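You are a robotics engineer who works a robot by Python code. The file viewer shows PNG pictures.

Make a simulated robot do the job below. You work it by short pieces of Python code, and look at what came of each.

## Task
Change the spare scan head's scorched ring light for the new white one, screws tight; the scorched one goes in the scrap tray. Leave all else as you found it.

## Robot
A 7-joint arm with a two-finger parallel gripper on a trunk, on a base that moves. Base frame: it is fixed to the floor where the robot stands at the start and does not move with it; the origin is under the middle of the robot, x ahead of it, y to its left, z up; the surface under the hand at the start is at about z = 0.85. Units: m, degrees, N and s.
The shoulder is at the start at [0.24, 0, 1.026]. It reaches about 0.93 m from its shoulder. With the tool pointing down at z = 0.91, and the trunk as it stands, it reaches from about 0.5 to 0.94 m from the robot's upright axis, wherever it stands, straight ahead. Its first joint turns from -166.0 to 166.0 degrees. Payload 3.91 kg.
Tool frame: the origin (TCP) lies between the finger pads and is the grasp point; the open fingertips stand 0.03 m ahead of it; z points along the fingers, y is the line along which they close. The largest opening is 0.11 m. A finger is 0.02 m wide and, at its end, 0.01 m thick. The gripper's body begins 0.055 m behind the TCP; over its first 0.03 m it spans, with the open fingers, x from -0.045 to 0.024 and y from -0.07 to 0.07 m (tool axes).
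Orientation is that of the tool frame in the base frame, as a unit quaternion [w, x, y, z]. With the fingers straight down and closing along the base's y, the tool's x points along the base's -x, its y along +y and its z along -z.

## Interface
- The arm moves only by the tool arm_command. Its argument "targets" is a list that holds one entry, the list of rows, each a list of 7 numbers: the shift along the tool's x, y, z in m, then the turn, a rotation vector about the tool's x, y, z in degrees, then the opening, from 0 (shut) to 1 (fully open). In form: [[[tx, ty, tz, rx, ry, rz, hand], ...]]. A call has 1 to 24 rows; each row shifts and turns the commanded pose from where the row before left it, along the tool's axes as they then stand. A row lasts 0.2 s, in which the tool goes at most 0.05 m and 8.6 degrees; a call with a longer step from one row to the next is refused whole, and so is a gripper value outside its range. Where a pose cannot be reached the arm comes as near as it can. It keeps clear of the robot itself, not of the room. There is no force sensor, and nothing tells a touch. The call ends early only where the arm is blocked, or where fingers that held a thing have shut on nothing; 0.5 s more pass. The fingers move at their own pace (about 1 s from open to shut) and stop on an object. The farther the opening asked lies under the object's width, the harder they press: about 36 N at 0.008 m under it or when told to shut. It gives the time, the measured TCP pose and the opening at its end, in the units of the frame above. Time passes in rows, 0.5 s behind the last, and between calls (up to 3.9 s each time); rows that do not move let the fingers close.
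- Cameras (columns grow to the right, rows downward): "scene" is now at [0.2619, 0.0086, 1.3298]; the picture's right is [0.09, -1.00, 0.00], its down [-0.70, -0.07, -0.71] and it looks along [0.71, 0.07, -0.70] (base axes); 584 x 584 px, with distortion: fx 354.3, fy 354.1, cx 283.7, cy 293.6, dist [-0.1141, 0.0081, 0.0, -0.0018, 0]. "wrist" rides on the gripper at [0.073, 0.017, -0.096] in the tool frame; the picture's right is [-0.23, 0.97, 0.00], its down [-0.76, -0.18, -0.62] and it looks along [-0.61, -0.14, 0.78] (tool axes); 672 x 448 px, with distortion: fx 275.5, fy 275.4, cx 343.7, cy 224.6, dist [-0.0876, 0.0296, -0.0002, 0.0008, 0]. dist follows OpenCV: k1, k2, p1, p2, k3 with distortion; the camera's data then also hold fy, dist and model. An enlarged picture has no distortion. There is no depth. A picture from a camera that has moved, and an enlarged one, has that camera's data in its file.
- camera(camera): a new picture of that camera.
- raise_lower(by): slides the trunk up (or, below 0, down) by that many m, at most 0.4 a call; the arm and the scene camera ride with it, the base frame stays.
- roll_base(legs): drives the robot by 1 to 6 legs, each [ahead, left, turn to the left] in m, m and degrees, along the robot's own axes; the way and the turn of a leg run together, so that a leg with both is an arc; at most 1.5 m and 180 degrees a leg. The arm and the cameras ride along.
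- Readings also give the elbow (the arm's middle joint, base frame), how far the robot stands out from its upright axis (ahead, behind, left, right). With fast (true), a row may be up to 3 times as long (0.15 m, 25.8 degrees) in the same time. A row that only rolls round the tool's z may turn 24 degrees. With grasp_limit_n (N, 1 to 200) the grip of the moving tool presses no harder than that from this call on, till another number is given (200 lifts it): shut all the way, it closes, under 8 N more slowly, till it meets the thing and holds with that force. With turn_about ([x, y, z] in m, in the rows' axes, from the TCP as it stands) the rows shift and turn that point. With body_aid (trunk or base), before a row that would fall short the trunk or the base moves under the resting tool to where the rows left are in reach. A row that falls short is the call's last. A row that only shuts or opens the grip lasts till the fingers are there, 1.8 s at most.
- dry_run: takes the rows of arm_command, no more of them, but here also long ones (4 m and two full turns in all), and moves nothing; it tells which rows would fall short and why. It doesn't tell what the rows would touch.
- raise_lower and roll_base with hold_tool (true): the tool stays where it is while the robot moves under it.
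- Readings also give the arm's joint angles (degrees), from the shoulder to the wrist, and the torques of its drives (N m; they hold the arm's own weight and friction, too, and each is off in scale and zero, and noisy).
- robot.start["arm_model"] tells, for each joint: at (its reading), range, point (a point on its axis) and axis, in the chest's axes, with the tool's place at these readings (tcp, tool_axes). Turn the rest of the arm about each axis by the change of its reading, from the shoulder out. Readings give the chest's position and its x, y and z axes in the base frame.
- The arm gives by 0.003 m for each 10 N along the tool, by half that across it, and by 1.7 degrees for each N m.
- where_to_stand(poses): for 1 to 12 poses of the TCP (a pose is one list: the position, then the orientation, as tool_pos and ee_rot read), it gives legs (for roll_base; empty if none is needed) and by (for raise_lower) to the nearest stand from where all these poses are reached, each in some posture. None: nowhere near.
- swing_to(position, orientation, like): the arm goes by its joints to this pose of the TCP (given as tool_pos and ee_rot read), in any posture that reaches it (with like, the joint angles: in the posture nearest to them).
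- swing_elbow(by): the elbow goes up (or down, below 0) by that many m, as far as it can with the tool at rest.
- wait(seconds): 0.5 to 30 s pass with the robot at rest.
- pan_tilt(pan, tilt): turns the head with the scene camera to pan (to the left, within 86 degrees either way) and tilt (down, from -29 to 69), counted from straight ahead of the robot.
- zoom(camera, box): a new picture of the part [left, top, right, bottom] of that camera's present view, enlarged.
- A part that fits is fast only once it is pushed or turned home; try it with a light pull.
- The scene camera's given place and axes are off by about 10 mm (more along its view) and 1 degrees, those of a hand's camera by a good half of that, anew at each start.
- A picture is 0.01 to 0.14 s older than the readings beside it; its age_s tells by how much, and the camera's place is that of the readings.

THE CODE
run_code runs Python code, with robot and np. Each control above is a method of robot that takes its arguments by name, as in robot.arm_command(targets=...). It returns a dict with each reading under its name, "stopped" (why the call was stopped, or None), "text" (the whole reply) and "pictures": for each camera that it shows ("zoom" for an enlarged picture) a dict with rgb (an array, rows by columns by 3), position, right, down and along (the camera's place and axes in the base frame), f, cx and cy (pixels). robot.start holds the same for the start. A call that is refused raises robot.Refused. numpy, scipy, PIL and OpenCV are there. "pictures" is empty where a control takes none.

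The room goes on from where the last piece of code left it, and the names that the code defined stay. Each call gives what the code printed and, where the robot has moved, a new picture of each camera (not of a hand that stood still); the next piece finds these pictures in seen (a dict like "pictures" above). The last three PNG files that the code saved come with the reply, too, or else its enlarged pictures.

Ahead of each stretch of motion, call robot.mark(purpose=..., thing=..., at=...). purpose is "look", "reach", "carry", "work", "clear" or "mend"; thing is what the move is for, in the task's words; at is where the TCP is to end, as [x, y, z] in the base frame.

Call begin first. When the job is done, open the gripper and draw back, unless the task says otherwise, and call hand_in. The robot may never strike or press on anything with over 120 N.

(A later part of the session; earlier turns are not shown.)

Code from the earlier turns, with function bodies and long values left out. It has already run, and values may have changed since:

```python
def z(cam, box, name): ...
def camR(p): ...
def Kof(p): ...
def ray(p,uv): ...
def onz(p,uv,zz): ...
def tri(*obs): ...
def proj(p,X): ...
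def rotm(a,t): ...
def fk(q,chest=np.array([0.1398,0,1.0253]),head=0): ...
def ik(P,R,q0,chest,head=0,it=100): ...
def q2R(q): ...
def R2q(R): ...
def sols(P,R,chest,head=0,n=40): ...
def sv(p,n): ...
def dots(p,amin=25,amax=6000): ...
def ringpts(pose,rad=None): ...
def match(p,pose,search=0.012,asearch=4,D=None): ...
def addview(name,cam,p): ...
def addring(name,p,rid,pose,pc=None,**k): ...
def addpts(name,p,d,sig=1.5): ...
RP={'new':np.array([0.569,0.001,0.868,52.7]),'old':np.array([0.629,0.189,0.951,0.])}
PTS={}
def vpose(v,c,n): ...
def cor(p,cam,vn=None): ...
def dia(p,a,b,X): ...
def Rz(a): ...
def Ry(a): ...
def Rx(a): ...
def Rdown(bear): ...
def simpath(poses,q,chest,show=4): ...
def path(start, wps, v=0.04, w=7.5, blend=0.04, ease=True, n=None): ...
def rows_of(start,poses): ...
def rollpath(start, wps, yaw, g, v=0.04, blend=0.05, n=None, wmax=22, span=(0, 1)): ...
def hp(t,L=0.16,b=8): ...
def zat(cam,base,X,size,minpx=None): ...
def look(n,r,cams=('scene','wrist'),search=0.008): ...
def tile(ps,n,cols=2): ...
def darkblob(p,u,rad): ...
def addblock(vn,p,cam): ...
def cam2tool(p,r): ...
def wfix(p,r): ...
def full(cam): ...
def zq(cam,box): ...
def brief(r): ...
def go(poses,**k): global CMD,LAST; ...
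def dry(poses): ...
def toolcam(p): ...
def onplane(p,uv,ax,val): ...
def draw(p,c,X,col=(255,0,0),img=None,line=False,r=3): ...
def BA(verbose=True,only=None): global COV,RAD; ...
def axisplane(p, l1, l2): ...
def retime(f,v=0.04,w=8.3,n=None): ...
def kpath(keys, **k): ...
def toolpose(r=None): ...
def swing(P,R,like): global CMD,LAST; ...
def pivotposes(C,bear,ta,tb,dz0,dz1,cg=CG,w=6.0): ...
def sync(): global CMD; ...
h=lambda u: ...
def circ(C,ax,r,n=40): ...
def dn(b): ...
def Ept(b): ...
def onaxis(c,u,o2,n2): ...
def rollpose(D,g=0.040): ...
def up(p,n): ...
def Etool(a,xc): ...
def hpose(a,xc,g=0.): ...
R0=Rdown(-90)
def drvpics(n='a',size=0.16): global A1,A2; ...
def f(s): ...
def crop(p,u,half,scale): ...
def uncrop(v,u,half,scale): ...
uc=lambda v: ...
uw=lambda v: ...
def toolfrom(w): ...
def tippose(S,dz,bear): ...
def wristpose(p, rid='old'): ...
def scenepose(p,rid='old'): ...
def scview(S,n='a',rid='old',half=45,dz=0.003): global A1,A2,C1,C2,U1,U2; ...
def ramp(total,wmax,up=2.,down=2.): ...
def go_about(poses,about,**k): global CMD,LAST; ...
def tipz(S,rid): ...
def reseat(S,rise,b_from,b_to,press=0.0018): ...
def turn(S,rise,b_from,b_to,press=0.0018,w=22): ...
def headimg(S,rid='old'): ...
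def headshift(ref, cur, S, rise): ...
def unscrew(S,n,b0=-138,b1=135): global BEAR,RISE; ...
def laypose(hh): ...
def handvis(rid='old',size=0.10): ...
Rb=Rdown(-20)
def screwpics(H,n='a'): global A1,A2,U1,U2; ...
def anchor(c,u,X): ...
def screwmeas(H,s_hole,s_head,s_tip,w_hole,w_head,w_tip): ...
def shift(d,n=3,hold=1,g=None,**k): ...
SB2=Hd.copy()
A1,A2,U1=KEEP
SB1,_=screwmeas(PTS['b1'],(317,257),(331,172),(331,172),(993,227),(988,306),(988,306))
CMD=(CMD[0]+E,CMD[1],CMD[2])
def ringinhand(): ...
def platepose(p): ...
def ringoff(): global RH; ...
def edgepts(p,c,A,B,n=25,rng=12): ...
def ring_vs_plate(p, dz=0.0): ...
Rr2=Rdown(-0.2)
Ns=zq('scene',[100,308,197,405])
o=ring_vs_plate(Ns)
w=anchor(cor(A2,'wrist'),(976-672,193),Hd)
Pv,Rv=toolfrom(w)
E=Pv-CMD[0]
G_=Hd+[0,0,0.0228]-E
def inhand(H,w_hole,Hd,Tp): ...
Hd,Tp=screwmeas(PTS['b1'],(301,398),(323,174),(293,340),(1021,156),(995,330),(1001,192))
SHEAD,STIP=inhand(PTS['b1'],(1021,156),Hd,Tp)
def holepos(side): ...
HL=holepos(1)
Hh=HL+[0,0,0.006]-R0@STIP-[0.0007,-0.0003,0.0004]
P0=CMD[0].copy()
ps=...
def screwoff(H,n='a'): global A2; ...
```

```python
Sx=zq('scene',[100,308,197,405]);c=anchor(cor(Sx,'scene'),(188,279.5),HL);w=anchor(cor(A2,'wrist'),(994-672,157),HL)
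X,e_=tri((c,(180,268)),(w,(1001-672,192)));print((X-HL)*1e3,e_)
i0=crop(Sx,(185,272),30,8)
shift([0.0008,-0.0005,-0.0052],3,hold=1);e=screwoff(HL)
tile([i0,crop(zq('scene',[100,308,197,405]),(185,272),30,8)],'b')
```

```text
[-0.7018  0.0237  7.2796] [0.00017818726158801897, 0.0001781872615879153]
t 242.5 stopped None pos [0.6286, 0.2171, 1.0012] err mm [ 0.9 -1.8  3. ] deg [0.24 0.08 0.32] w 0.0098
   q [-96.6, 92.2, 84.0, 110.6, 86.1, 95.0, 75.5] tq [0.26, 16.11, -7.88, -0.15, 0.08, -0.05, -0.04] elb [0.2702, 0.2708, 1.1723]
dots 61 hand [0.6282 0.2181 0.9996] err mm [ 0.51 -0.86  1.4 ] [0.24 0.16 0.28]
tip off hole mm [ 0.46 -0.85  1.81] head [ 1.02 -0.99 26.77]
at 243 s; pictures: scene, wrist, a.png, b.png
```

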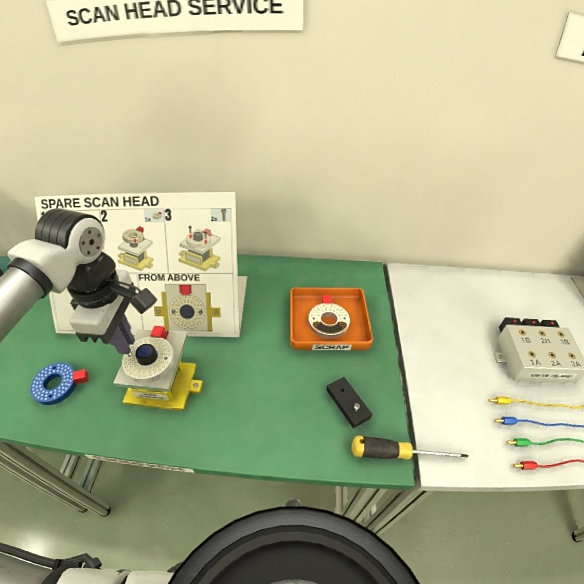

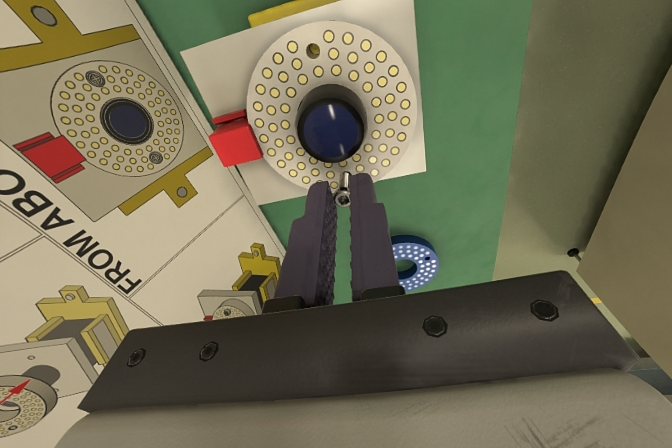

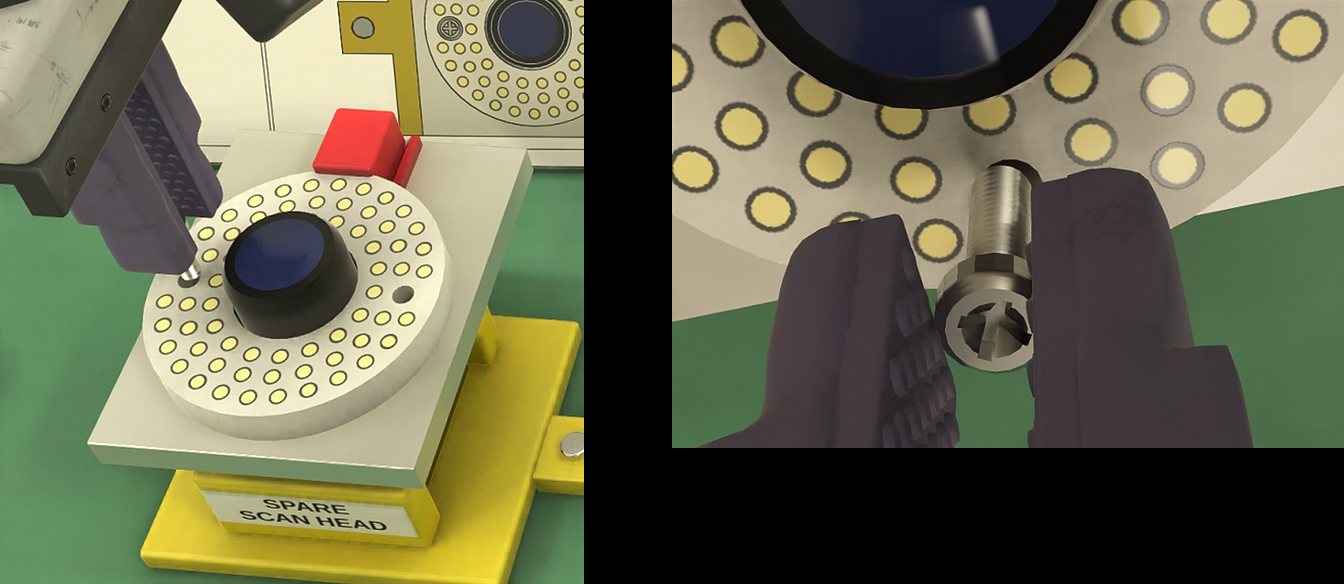

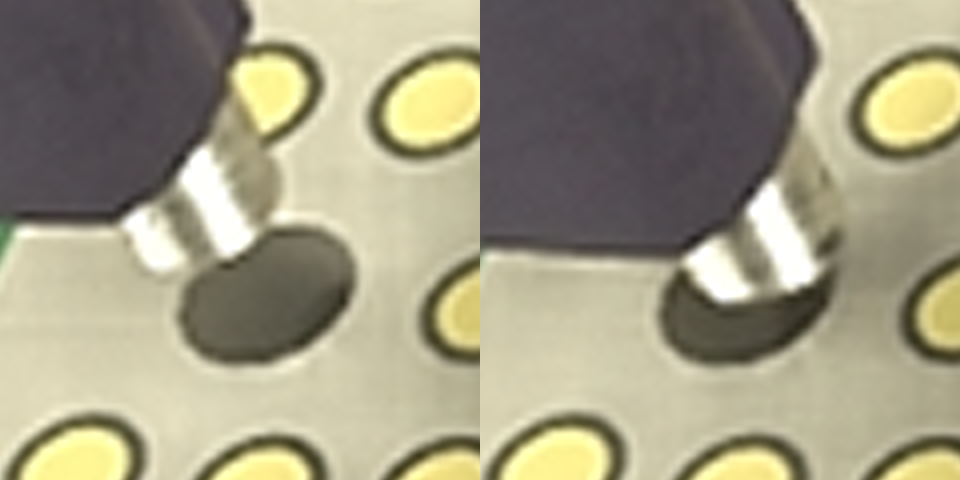

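```python
def tri_tip(H,sh,st,wh,wt,cen=(185,272)):
    Sx=zq('scene',[100,308,197,405]);us=lambda v:uncrop(v,cen,30,8)
    c=anchor(cor(Sx,'scene'),us(sh),H);w,n=wristpose(A2,'on')
    if wh: w=anchor(w,(wh[0]-672,wh[1]),H)
    X,e_=tri((c,us(st)),(w,(wt[0]-672,wt[1])));print('tri',n,(X-H)*1e3,e_[0]*1e3);return X-H
e2=tri_tip(HL,(268,294),(279,232),None,(1001,192))
d=-(e+e2)/2;d[2]=-0.0028
shift(d,3,hold=0);e=screwoff(HL);sv(crop(zq('scene',[100,308,197,405]),(185,272),30,8),'b')
```

```text
tri 15 [ 0.4488 -1.7008  3.6499] 0.21874581307681037
t 243.5 stopped None pos [0.6278, 0.2205, 0.9963] err mm [0.6 0.3 0.9] deg [0.24 0.08 0.32] w 0.0098
   q [-96.9, 91.9, 84.3, 110.6, 86.4, 94.8, 75.8] tq [-0.5, 15.66, -8.22, -0.08, 0.18, -0.08, -0.16] elb [0.2709, 0.268, 1.171]
dots 60 hand [0.6277 0.22   0.9966] err mm [ 0.43 -0.22  1.19] [0.24 0.15 0.25]
tip off hole mm [-0.06  1.06 -1.2 ] head [ 0.49  0.93 23.75]
at 244 s; pictures: scene, wrist, a.png, b.png
```

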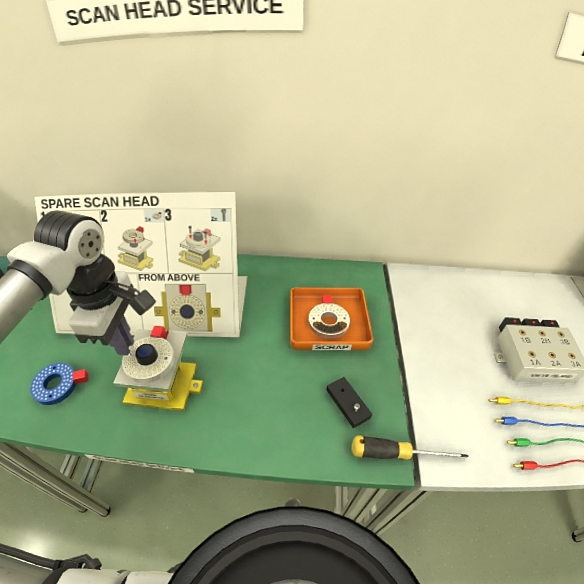

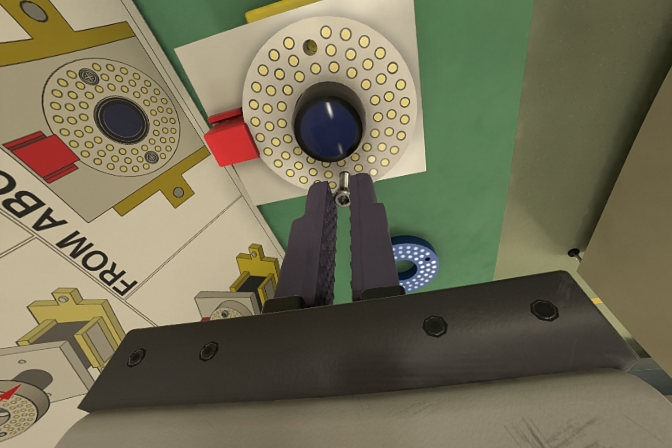

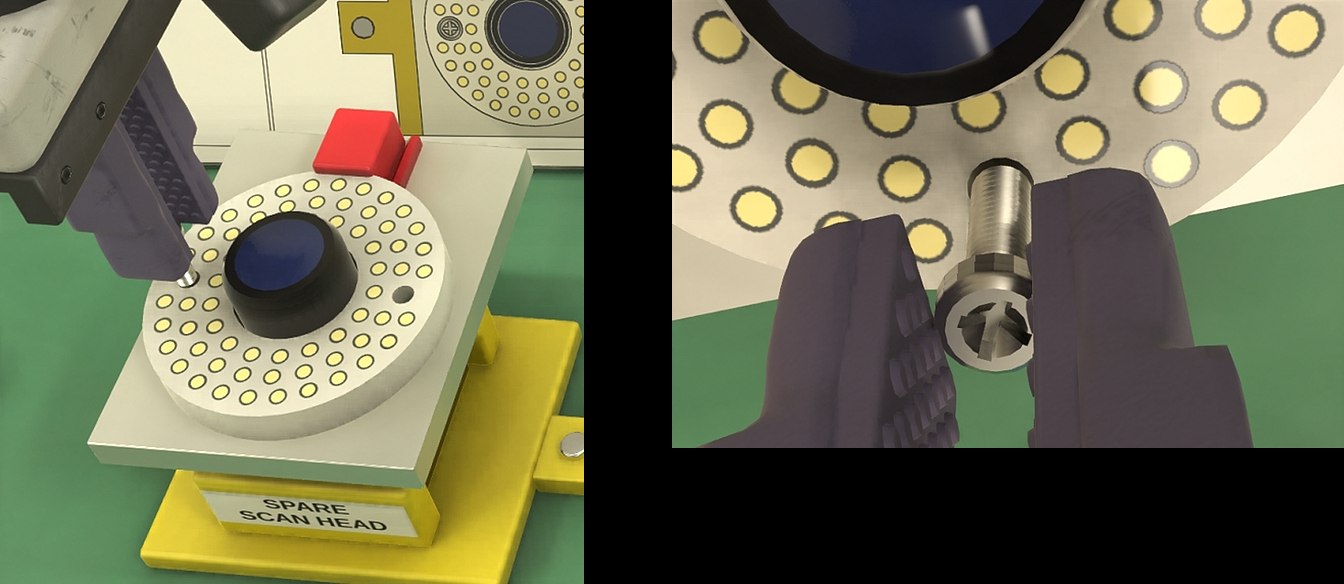

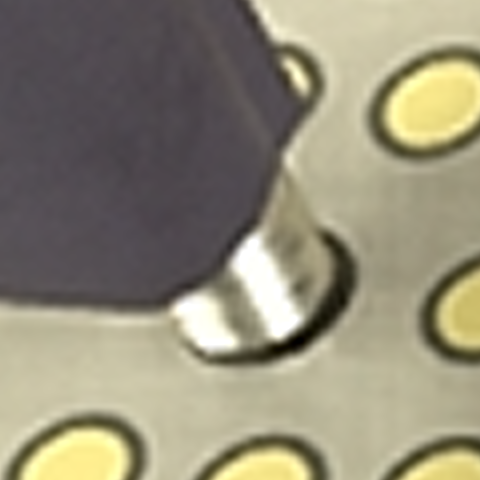

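```python
P0=CMD[0].copy()
r=go([(P0+[-0.0001,-0.0004,-0.0005],R0,0.),(P0+[-0.0001,-0.0004,-0.002],R0,0.),(P0+[-0.0002,-0.0004,-0.0045],R0,0.)])
e=screwoff(HL,'b')
if e[2]<-0.0042:
    r=go([(P0+[-0.0004,-0.0005,dz],R0,0.) for dz in (-0.008,-0.0115,-0.014,-0.0155)])
    e=screwoff(HL)
    ring_vs_plate(zq('scene',[100,308,197,405]))
```

```text
t 244.4 stopped None pos [0.6277, 0.2204, 0.9916] err mm [0.7 0.6 0.7] deg [0.24 0.08 0.32] w 0.0098
   q [-96.9, 91.7, 84.7, 110.8, 86.8, 94.5, 75.7] tq [-0.15, 15.32, -8.15, -0.7, 0.08, -0.08, -0.01] elb [0.2724, 0.2695, 1.1667]
dots 56 hand [0.6275 0.2191 0.9923] err mm [ 0.47 -0.69  1.46] [0.26 0.16 0.25]
tip off hole mm [-0.23  0.21 -5.43] head [ 0.32  0.07 19.52]
t 245.5 stopped None pos [0.6275, 0.219, 0.9816] err mm [ 0.7 -0.7  1.7] deg [0.32 0.16 0.32] w 0.0098
   q [-97.0, 90.9, 85.9, 111.0, 87.9, 93.7, 75.6] tq [0.57, 16.29, -9.2, 0.75, -0.09, -0.26, -0.05] elb [0.2686, 0.2729, 1.1639]
dots 54 hand [0.6269 0.219  0.9818] err mm [ 0.1  -0.74  1.92] [0.31 0.21 0.22]
tip off hole mm [ -0.85   0.11 -15.96] head [-0.28 -0.05  8.99]
dots 51 ring from near edge, left edge (mm), yaw [ 50.73 -49.16   0.27] edge yaw 0.05
at 246 s; pictures: scene, wrist, b.png, a.png
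```

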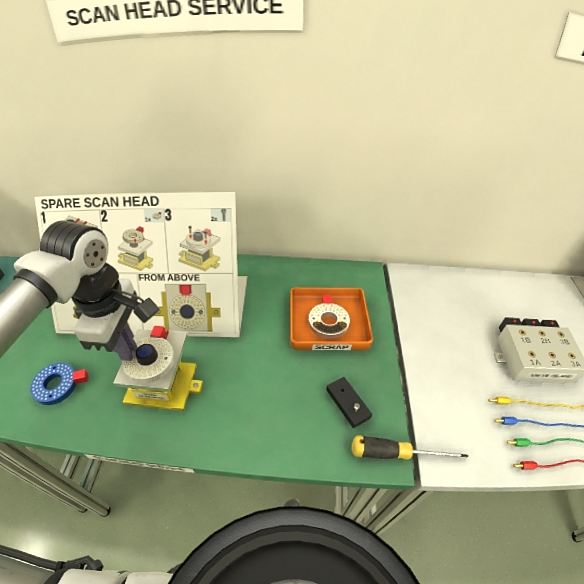

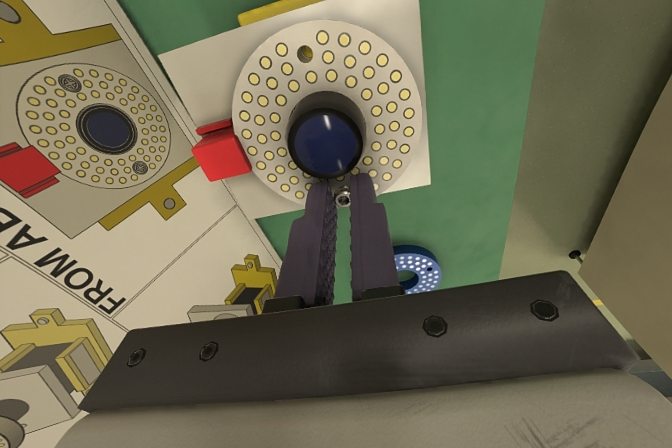

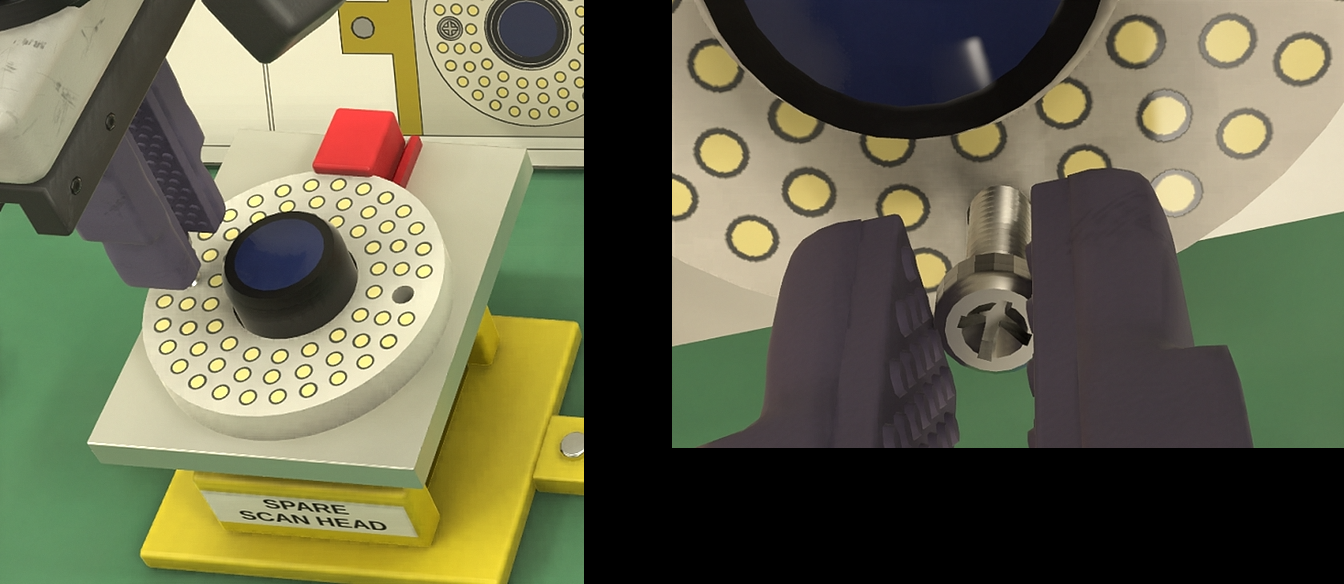

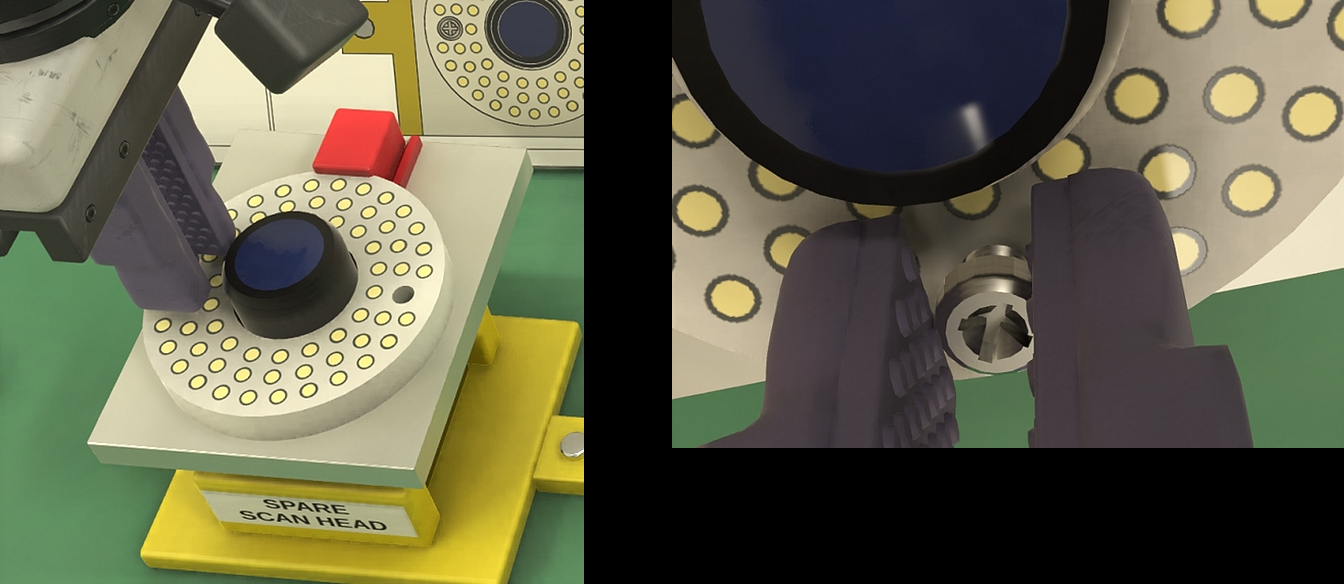

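```python
P0=CMD[0].copy()
robot.mark(purpose='clear',thing='left screw',at=(P0+[0,0,0.035]).tolist())
r=go([(P0,R0,0.022)])
Gb=SB2+[0,0,0.0228];EB=np.array([0.001,-0.0005,0.0005])
ps=kpath([[0,*P0,-90,0,0.022],[0.1,P0[0],P0[1]-0.001,P0[2]+0.034,-90,0,0.022],[0.38,0.622,0.08,1.02,-70,0,0.022],[0.9,Gb[0],Gb[1]+0.014,Gb[2]+0.045,-22,0,0.022],[1,*(Gb-EB+[0,0,0.018]),-20,0,0.022]],v=0.04)
robot.mark(purpose='reach',thing='right screw in the block',at=Gb.tolist())
r=go(ps+[ps[-1]]*2)
STIP=np.array([0,0,0.047]);screwpics(PTS['b2'])
```

```text
t 246.3 stopped None pos [0.6276, 0.2189, 0.9816] err mm [ 0.8 -0.8  1.7] deg [-0.    0.16  0.16] w 0.022
   q [-97.0, 90.9, 85.8, 110.9, 87.7, 93.7, 75.8] tq [-0.07, 16.43, -8.28, -0.13, 0.08, -0.06, -0.05] elb [0.2705, 0.2741, 1.1617]
t 249.7 stopped None pos [0.6027, -0.1879, 0.9244] err mm [ 2.5 -1.7  2.4] deg [ 0.17 -0.38  0.19] w 0.022
   q [-49.8, 97.3, 97.9, 135.6, 90.8, 79.5, -65.5] tq [0.33, 12.64, -7.07, -0.1, 0.07, -0.09, 0.04] elb [0.5378, 0.1612, 1.1953]
crop centre [283. 283.]
at 250 s; pictures: scene, wrist, a.png
```

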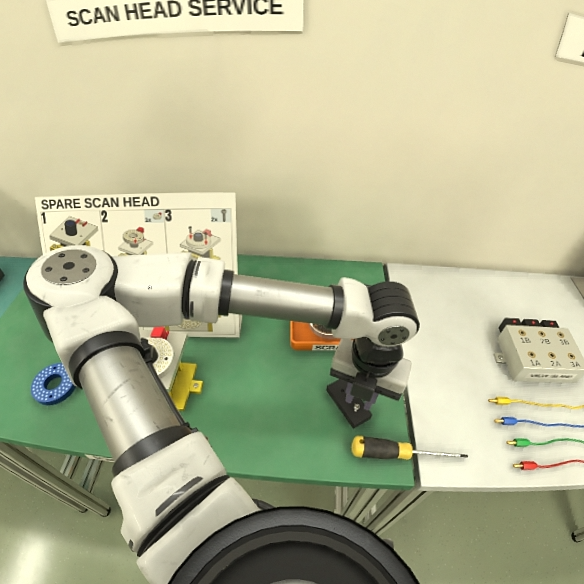

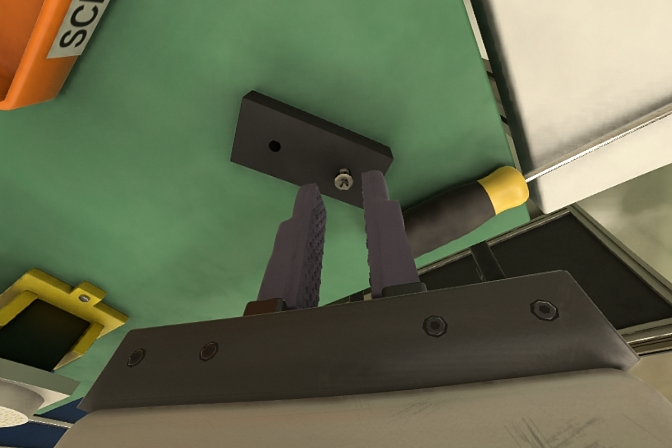

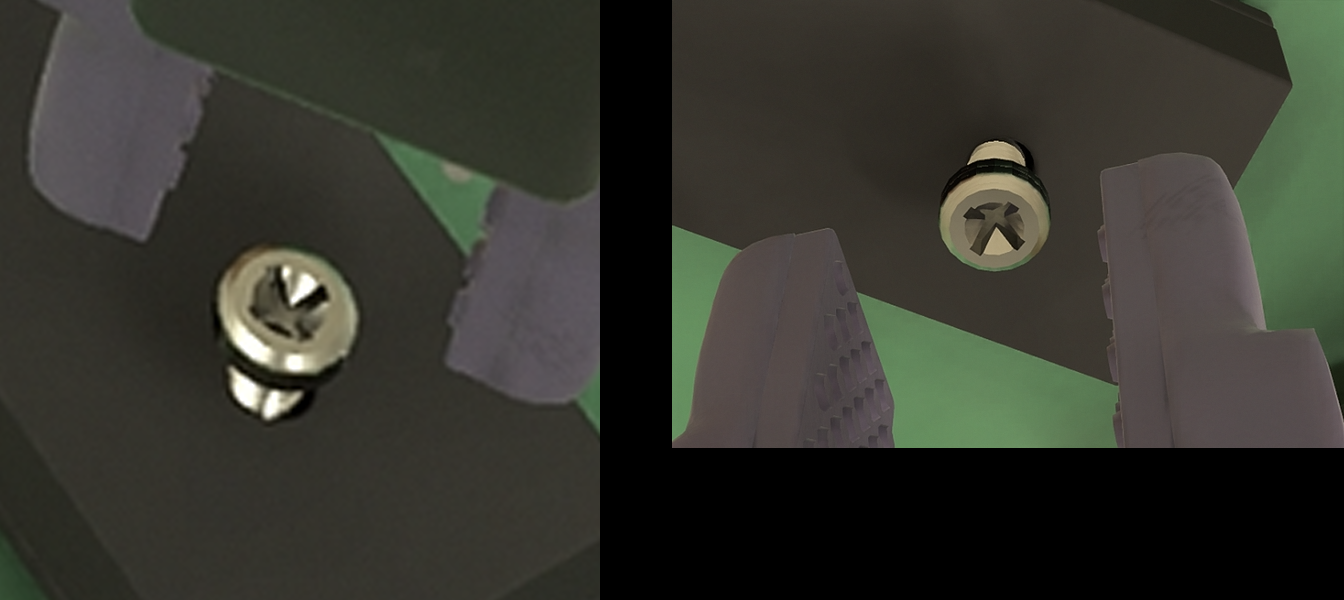

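```python
Hd,_=screwmeas(PTS['b2'],(271,387),(289,298),(289,298),(1001,166),(994,229),(994,229))
w=anchor(cor(A2,'wrist'),(994-672,229),Hd);Pv,Rv=toolfrom(w);E=Pv-CMD[0];print(E)
G_=Hd+[0,0,0.0228]-E-[0.0004,0.0004,0.0003]
ps=path(CMD,[(G_+[0,0,0.012],Rb,0.022),(G_,Rb,0.018)],v=0.007,blend=0.006)+[(G_,Rb,0.018),(G_,Rb,0.)]
r=go(ps)
robot.mark(purpose='carry',thing='right screw to the ring light',at=[0.627,0.153,0.98])
r=go([(G_+[0,0,dz],Rb,0.) for dz in (0.003,0.009,0.016,0.021,0.021)])
screwpics(PTS['b2'])
```

```text
shifts [ 0.2995 -0.2231  0.1888] [-0.3622  0.06    0.1729]
head [ 0.6257  0.3971 13.577 ] tip [ 0.6257  0.3971 13.577 ] 0.16 0.16 tool [-0.0018 -0.0005  0.0427] [-0.0018 -0.0005  0.0427]
[ 0.0022 -0.0015  0.0026]
t 251.7 stopped None pos [0.6007, -0.1868, 0.9025] err mm [ 2.2 -1.2  0.7] deg [ 0.07 -0.25  0.19] w 0.0099
   q [-49.5, 95.9, 101.3, 135.4, 94.2, 78.1, -65.9] tq [0.34, 13.11, -6.61, 0.41, 0.13, -0.03, -0.02] elb [0.5415, 0.1602, 1.1854]
t 252.8 stopped None pos [0.6, -0.1875, 0.9234] err mm [ 1.5 -1.9  0.6] deg [ 0.07 -0.25  0.08] w 0.0098
   q [-50.1, 97.4, 98.1, 136.0, 90.9, 79.2, -65.5] tq [0.3, 13.75, -6.96, 0.02, 0.06, 0.02, 0.02] elb [0.5381, 0.1618, 1.1957]
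crop centre [284. 284.]
at 253 s; pictures: scene, wrist, a.png
```

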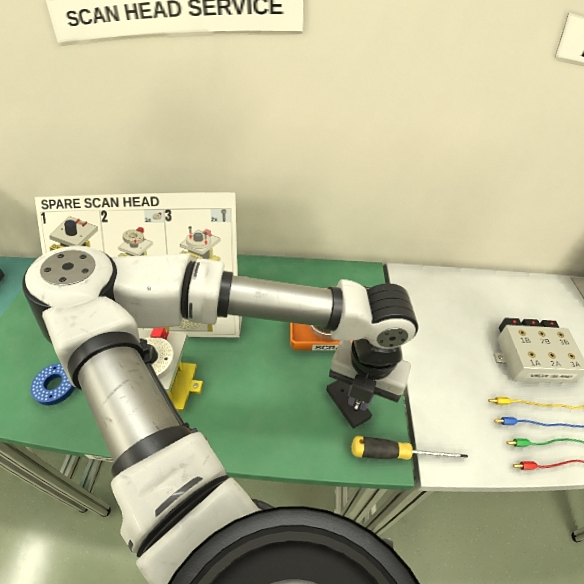

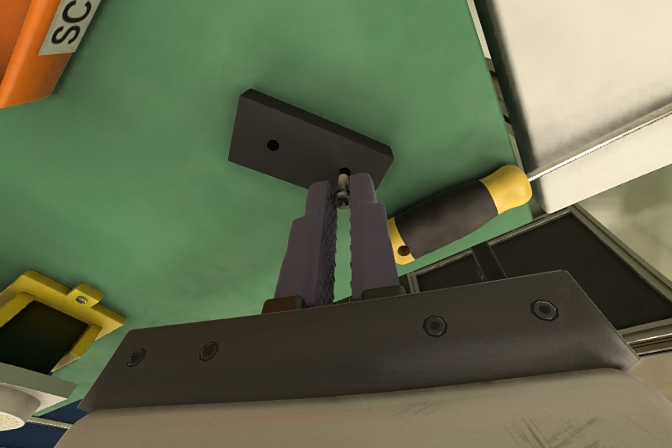

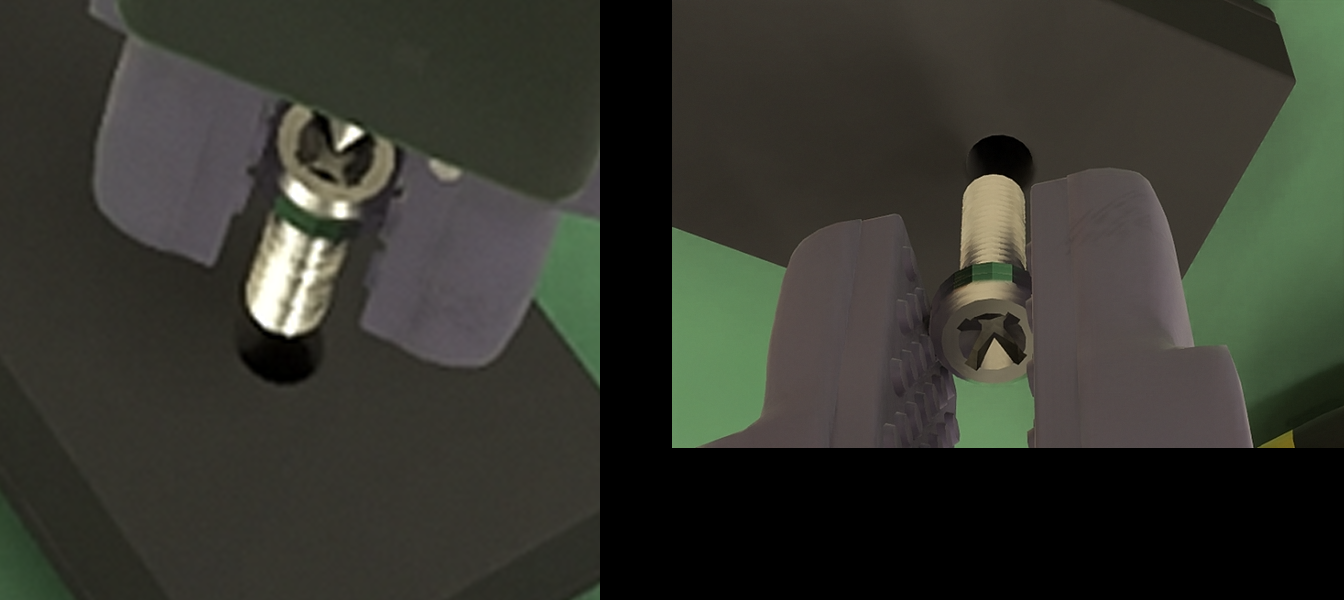

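```python
Hd,Tp=screwmeas(PTS['b2'],(280,346),(337,147),(286,299),(1001,162),(991,340),(994,200))
SHEAD,STIP=inhand(PTS['b2'],(1001,162),Hd,Tp)
RP['on']=RP['old']+[0.00031,0.00028,0,0.22];HR=holepos(-1)
Hh=HR+[0,0,0.0045]-R0@STIP-[0.0005,-0.0005,0.0012]
P0=CMD[0].copy()
ps=kpath([[0,*P0,-20,0,0],[0.12,P0[0],P0[1]+0.012,P0[2]+0.035,-23,0,0],[0.62,0.62,0.04,1.022,-75,0,0],[0.92,Hh[0],Hh[1]-0.004,1.014,-90,0,0],[1,*Hh,-90,0,0]],v=0.036)
r=go(ps+[ps[-1]]*5)
e=screwoff(HR);sv(crop(zq('scene',[100,308,197,405]),(399,287),30,8),'b')
```

```text
shifts [ 0.1186 -0.0924  0.0756] [ 1.39    0.4737 -0.4564]
head [ 0.1486  0.4943 32.4573] tip [0.1532 0.6313 7.5483] 0.08 0.01 tool [-0.001  -0.0001  0.0222] [-0.0011 -0.0002  0.0471]
t 256.5 stopped None pos [0.6265, 0.152, 0.9996] err mm [-0.2 -0.6  1.8] deg [0.08 0.24 0.32] w 0.0098
   q [-94.4, 92.1, 83.6, 119.1, 85.0, 94.8, 64.6] tq [0.27, 15.21, -7.89, -0.78, 0.06, -0.01, 0.0] elb [0.285, 0.2719, 1.174]
dots 26 hand [0.6262 0.1518 0.9991] err mm [-0.56 -0.78  1.22] [0.08 0.26 0.33]
tip off hole mm [-1.28 -0.21  4.53] head [-1.23 -0.38 29.43]
at 257 s; pictures: scene, wrist, a.png, b.png
```

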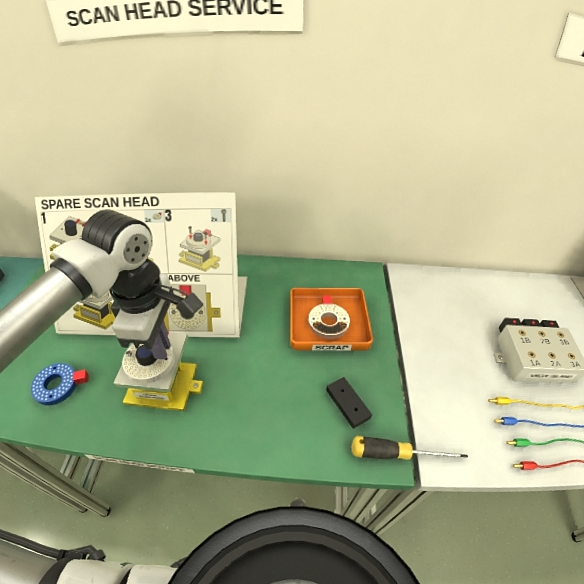

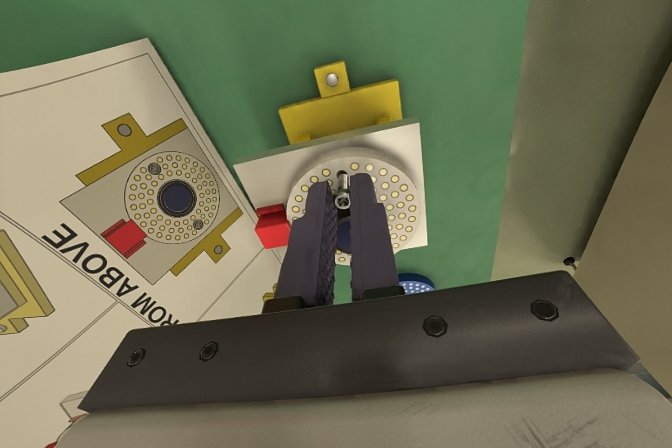

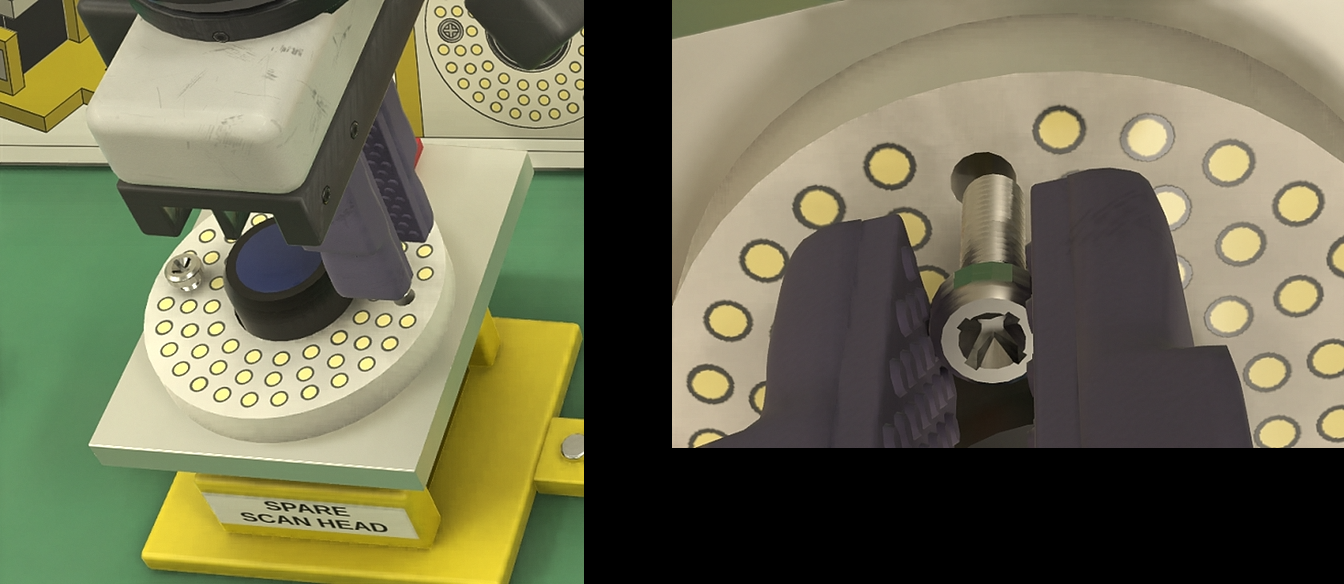

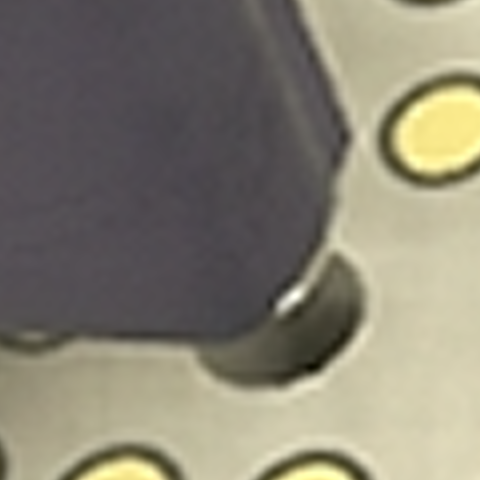

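```python
shift([0.0011,0.0003,-0.0042],3,hold=1)
e=screwoff(HR);sv(crop(zq('scene',[100,308,197,405]),(399,287),30,8),'b')
```

```text
t 257.5 stopped None pos [0.6283, 0.1522, 0.9948] err mm [ 0.5 -0.7  1.2] deg [0.08 0.24 0.32] w 0.0098
   q [-94.1, 91.9, 84.2, 118.8, 85.6, 94.4, 64.7] tq [0.25, 14.54, -8.21, -0.25, 0.07, -0.06, 0.02] elb [0.2893, 0.2719, 1.1704]
dots 27 hand [0.6283 0.1523 0.9948] err mm [ 0.46 -0.66  1.12] [0.09 0.28 0.32]
tip off hole mm [0.82 0.22 0.22] head [ 0.88  0.05 25.13]
at 258 s; pictures: scene, wrist, a.png, b.png
```

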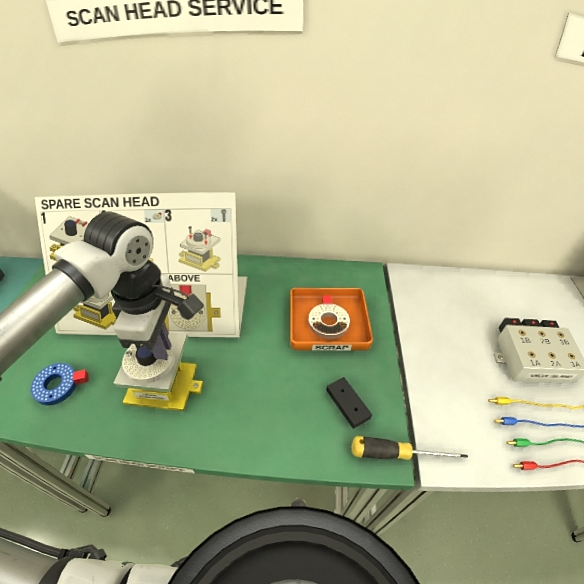

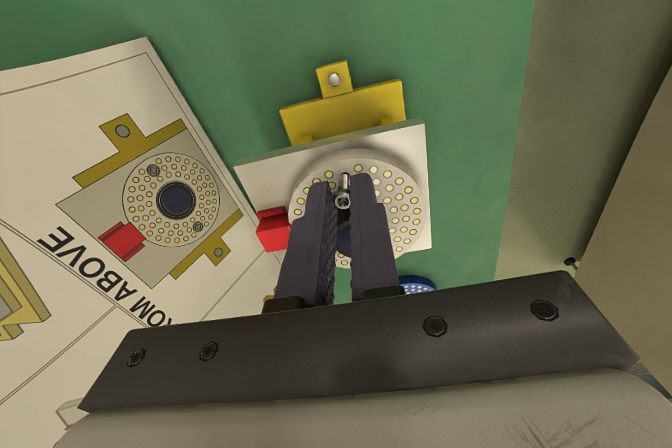

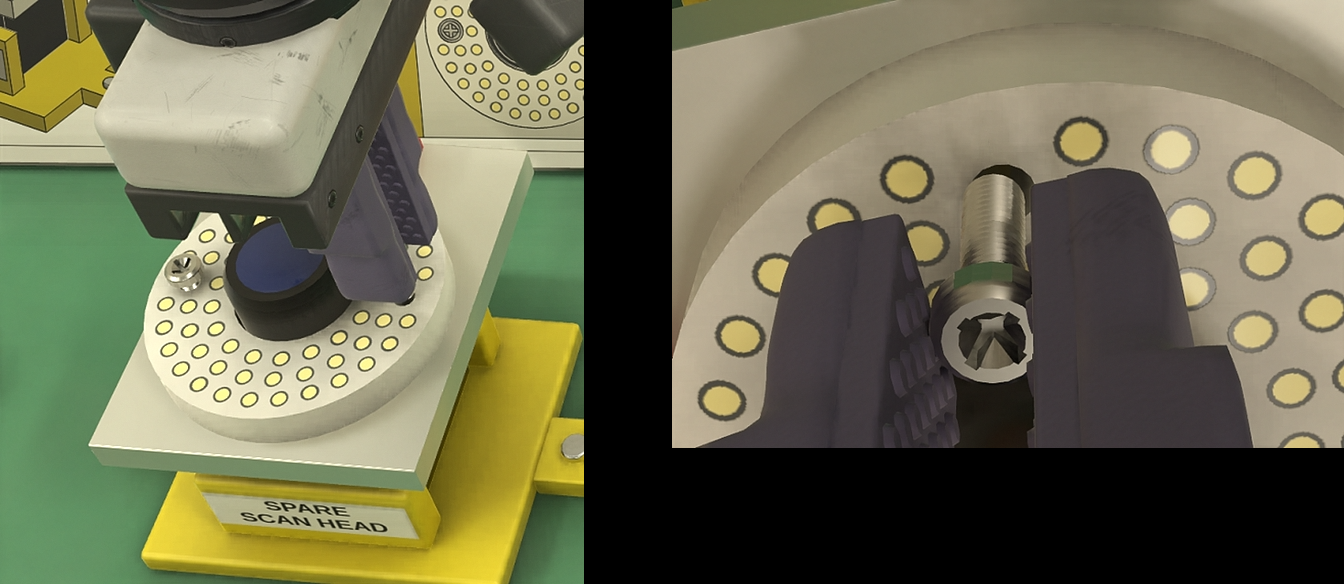

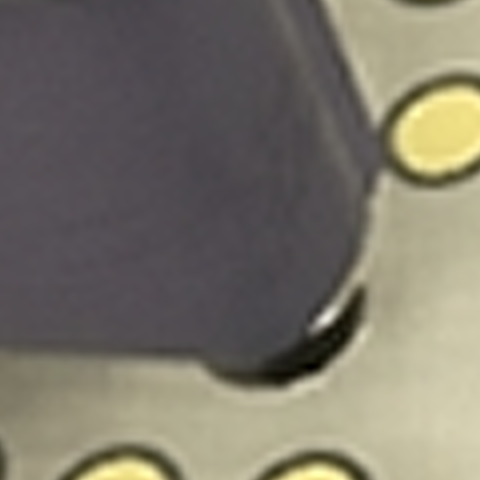

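```python
P0=CMD[0].copy()
r=go([(P0+[-0.0006,0,-0.0002],R0,0.),(P0+[-0.0006,0,-0.0012],R0,0.),(P0+[-0.0006,0,-0.0025],R0,0.),(P0+[-0.0006,0,-0.0042],R0,0.)])
e=screwoff(HR,'b')
if e[2]<-0.003:
    r=go([(P0+[-0.0007,-0.0001,dz],R0,0.) for dz in (-0.008,-0.0115,-0.014,-0.016)])
    e=screwoff(HR)
    ring_vs_plate(zq('scene',[100,308,197,405]))
```

```text
t 258.7 stopped None pos [0.6275, 0.1524, 0.9907] err mm [ 0.3 -0.5  1.3] deg [0.08 0.24 0.32] w 0.0098
   q [-94.2, 91.6, 84.7, 118.9, 86.0, 94.1, 64.7] tq [0.0, 14.78, -7.71, -0.15, 0.07, -0.06, -0.03] elb [0.2865, 0.2709, 1.1667]
dots 27 hand [0.6279 0.1524 0.9906] err mm [ 0.71 -0.53  1.14] [0.08 0.23 0.33]
tip off hole mm [ 0.52  0.34 -3.96] head [ 0.55  0.17 20.95]
t 259.8 stopped None pos [0.6263, 0.1524, 0.9789] err mm [-0.8 -0.4  1.3] deg [-0.    0.32  0.49] w 0.0099
   q [-94.2, 90.8, 86.1, 119.1, 87.3, 93.3, 64.7] tq [0.41, 14.66, -8.3, -0.18, 0.28, -0.4, -0.03] elb [0.2897, 0.2735, 1.1636]
dots 24 hand [0.6279 0.1524 0.9793] err mm [ 0.75 -0.4   1.62] [0.09 0.23 0.35]
tip off hole mm [  0.46   0.38 -15.28] head [0.49 0.21 9.63]
dots 29 ring from near edge, left edge (mm), yaw [ 50.69 -49.18   0.25] edge yaw 0.02
at 260 s; pictures: scene, wrist, b.png, a.png
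```

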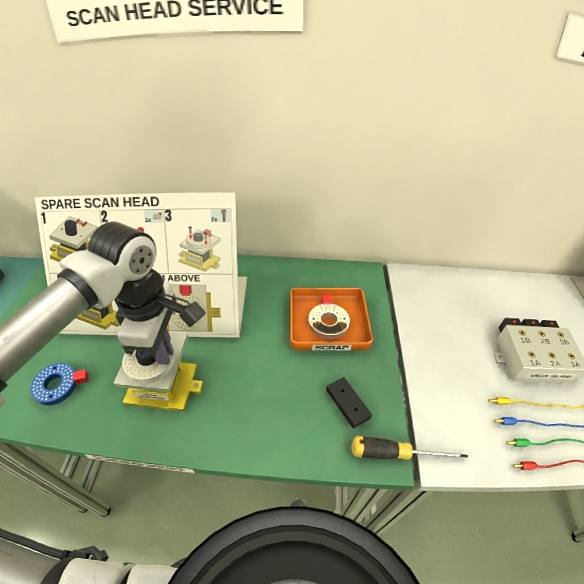

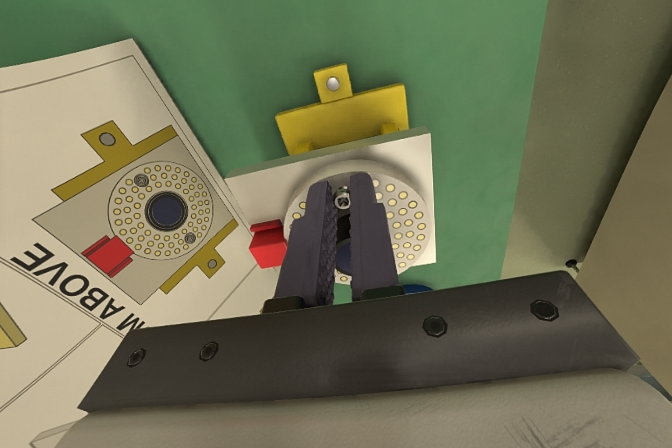

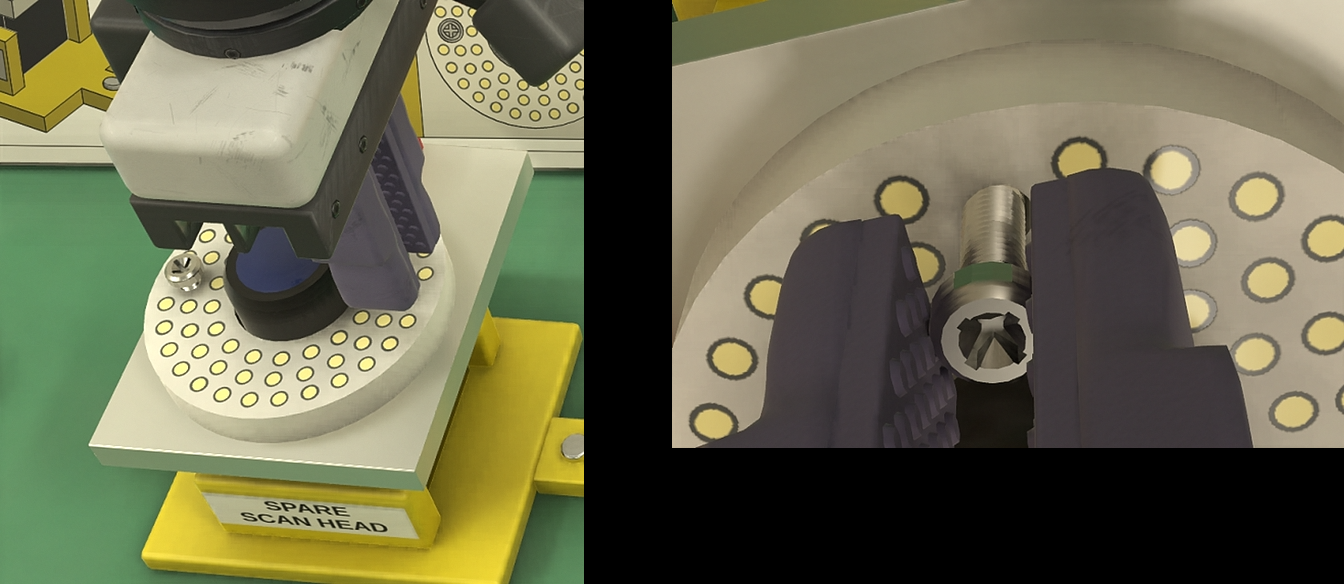

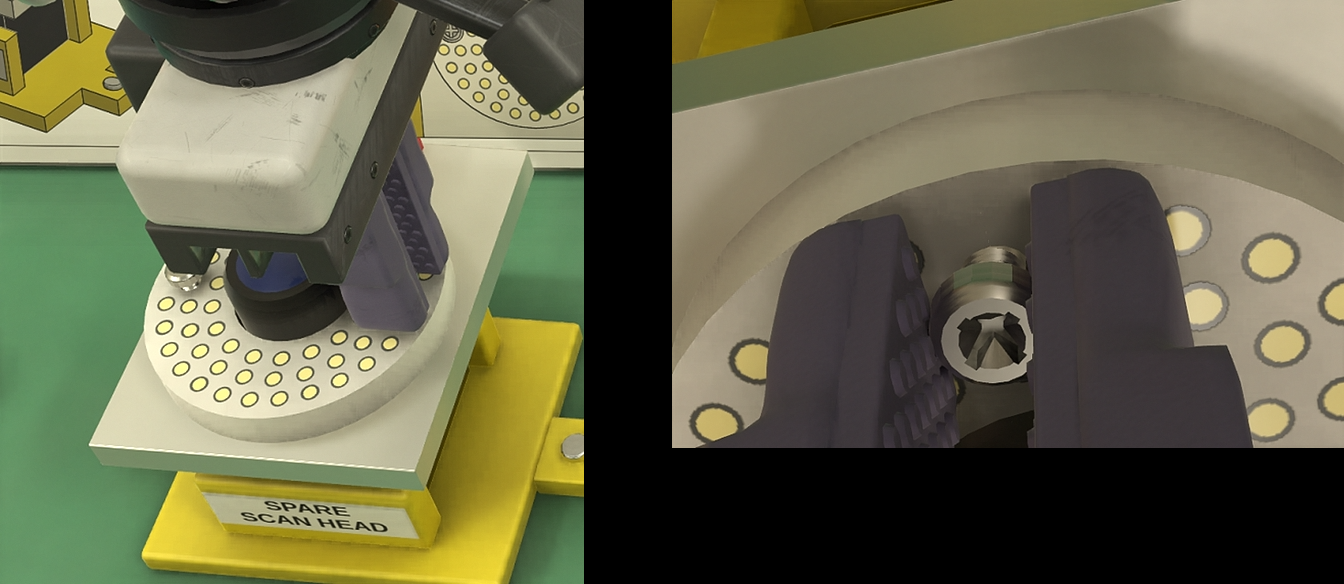

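```python
P0=CMD[0].copy()
robot.mark(purpose='clear',thing='right screw',at=(P0+[0,0,0.035]).tolist())
r=go([(P0,R0,0.024)]+[(P0+[0,0,dz],R0,g) for dz,g in ((0.008,0.024),(0.022,0.034),(0.035,0.046))],grasp_limit_n=200)
p,C,Pv,Rv=handvis('on',size=0.11);X10=(p,C)
b=full('scene');A1=zat('scene',b,[0.525,-0.275,0.87],0.25);tile([A1,p],'a');sv(zq('scene',[100,308,197,405]),'b')
```

```text
t 261.5 stopped None pos [0.6293, 0.152, 1.014] err mm [ 2.2 -0.8  1.4] deg [ 0.08 -0.41  0.32] w 0.0456
   q [-94.3, 93.4, 81.9, 118.5, 83.4, 95.3, 64.9] tq [-0.33, 14.53, -7.68, -0.12, 0.04, -0.02, -0.11] elb [0.2906, 0.273, 1.1812]
dots 39 hand [0.6284 0.1533 1.0151] err mm [1.27 0.46 2.44] [ 0.15 -0.26  0.31]
at 262 s; pictures: scene, wrist, a.png, b.png
```

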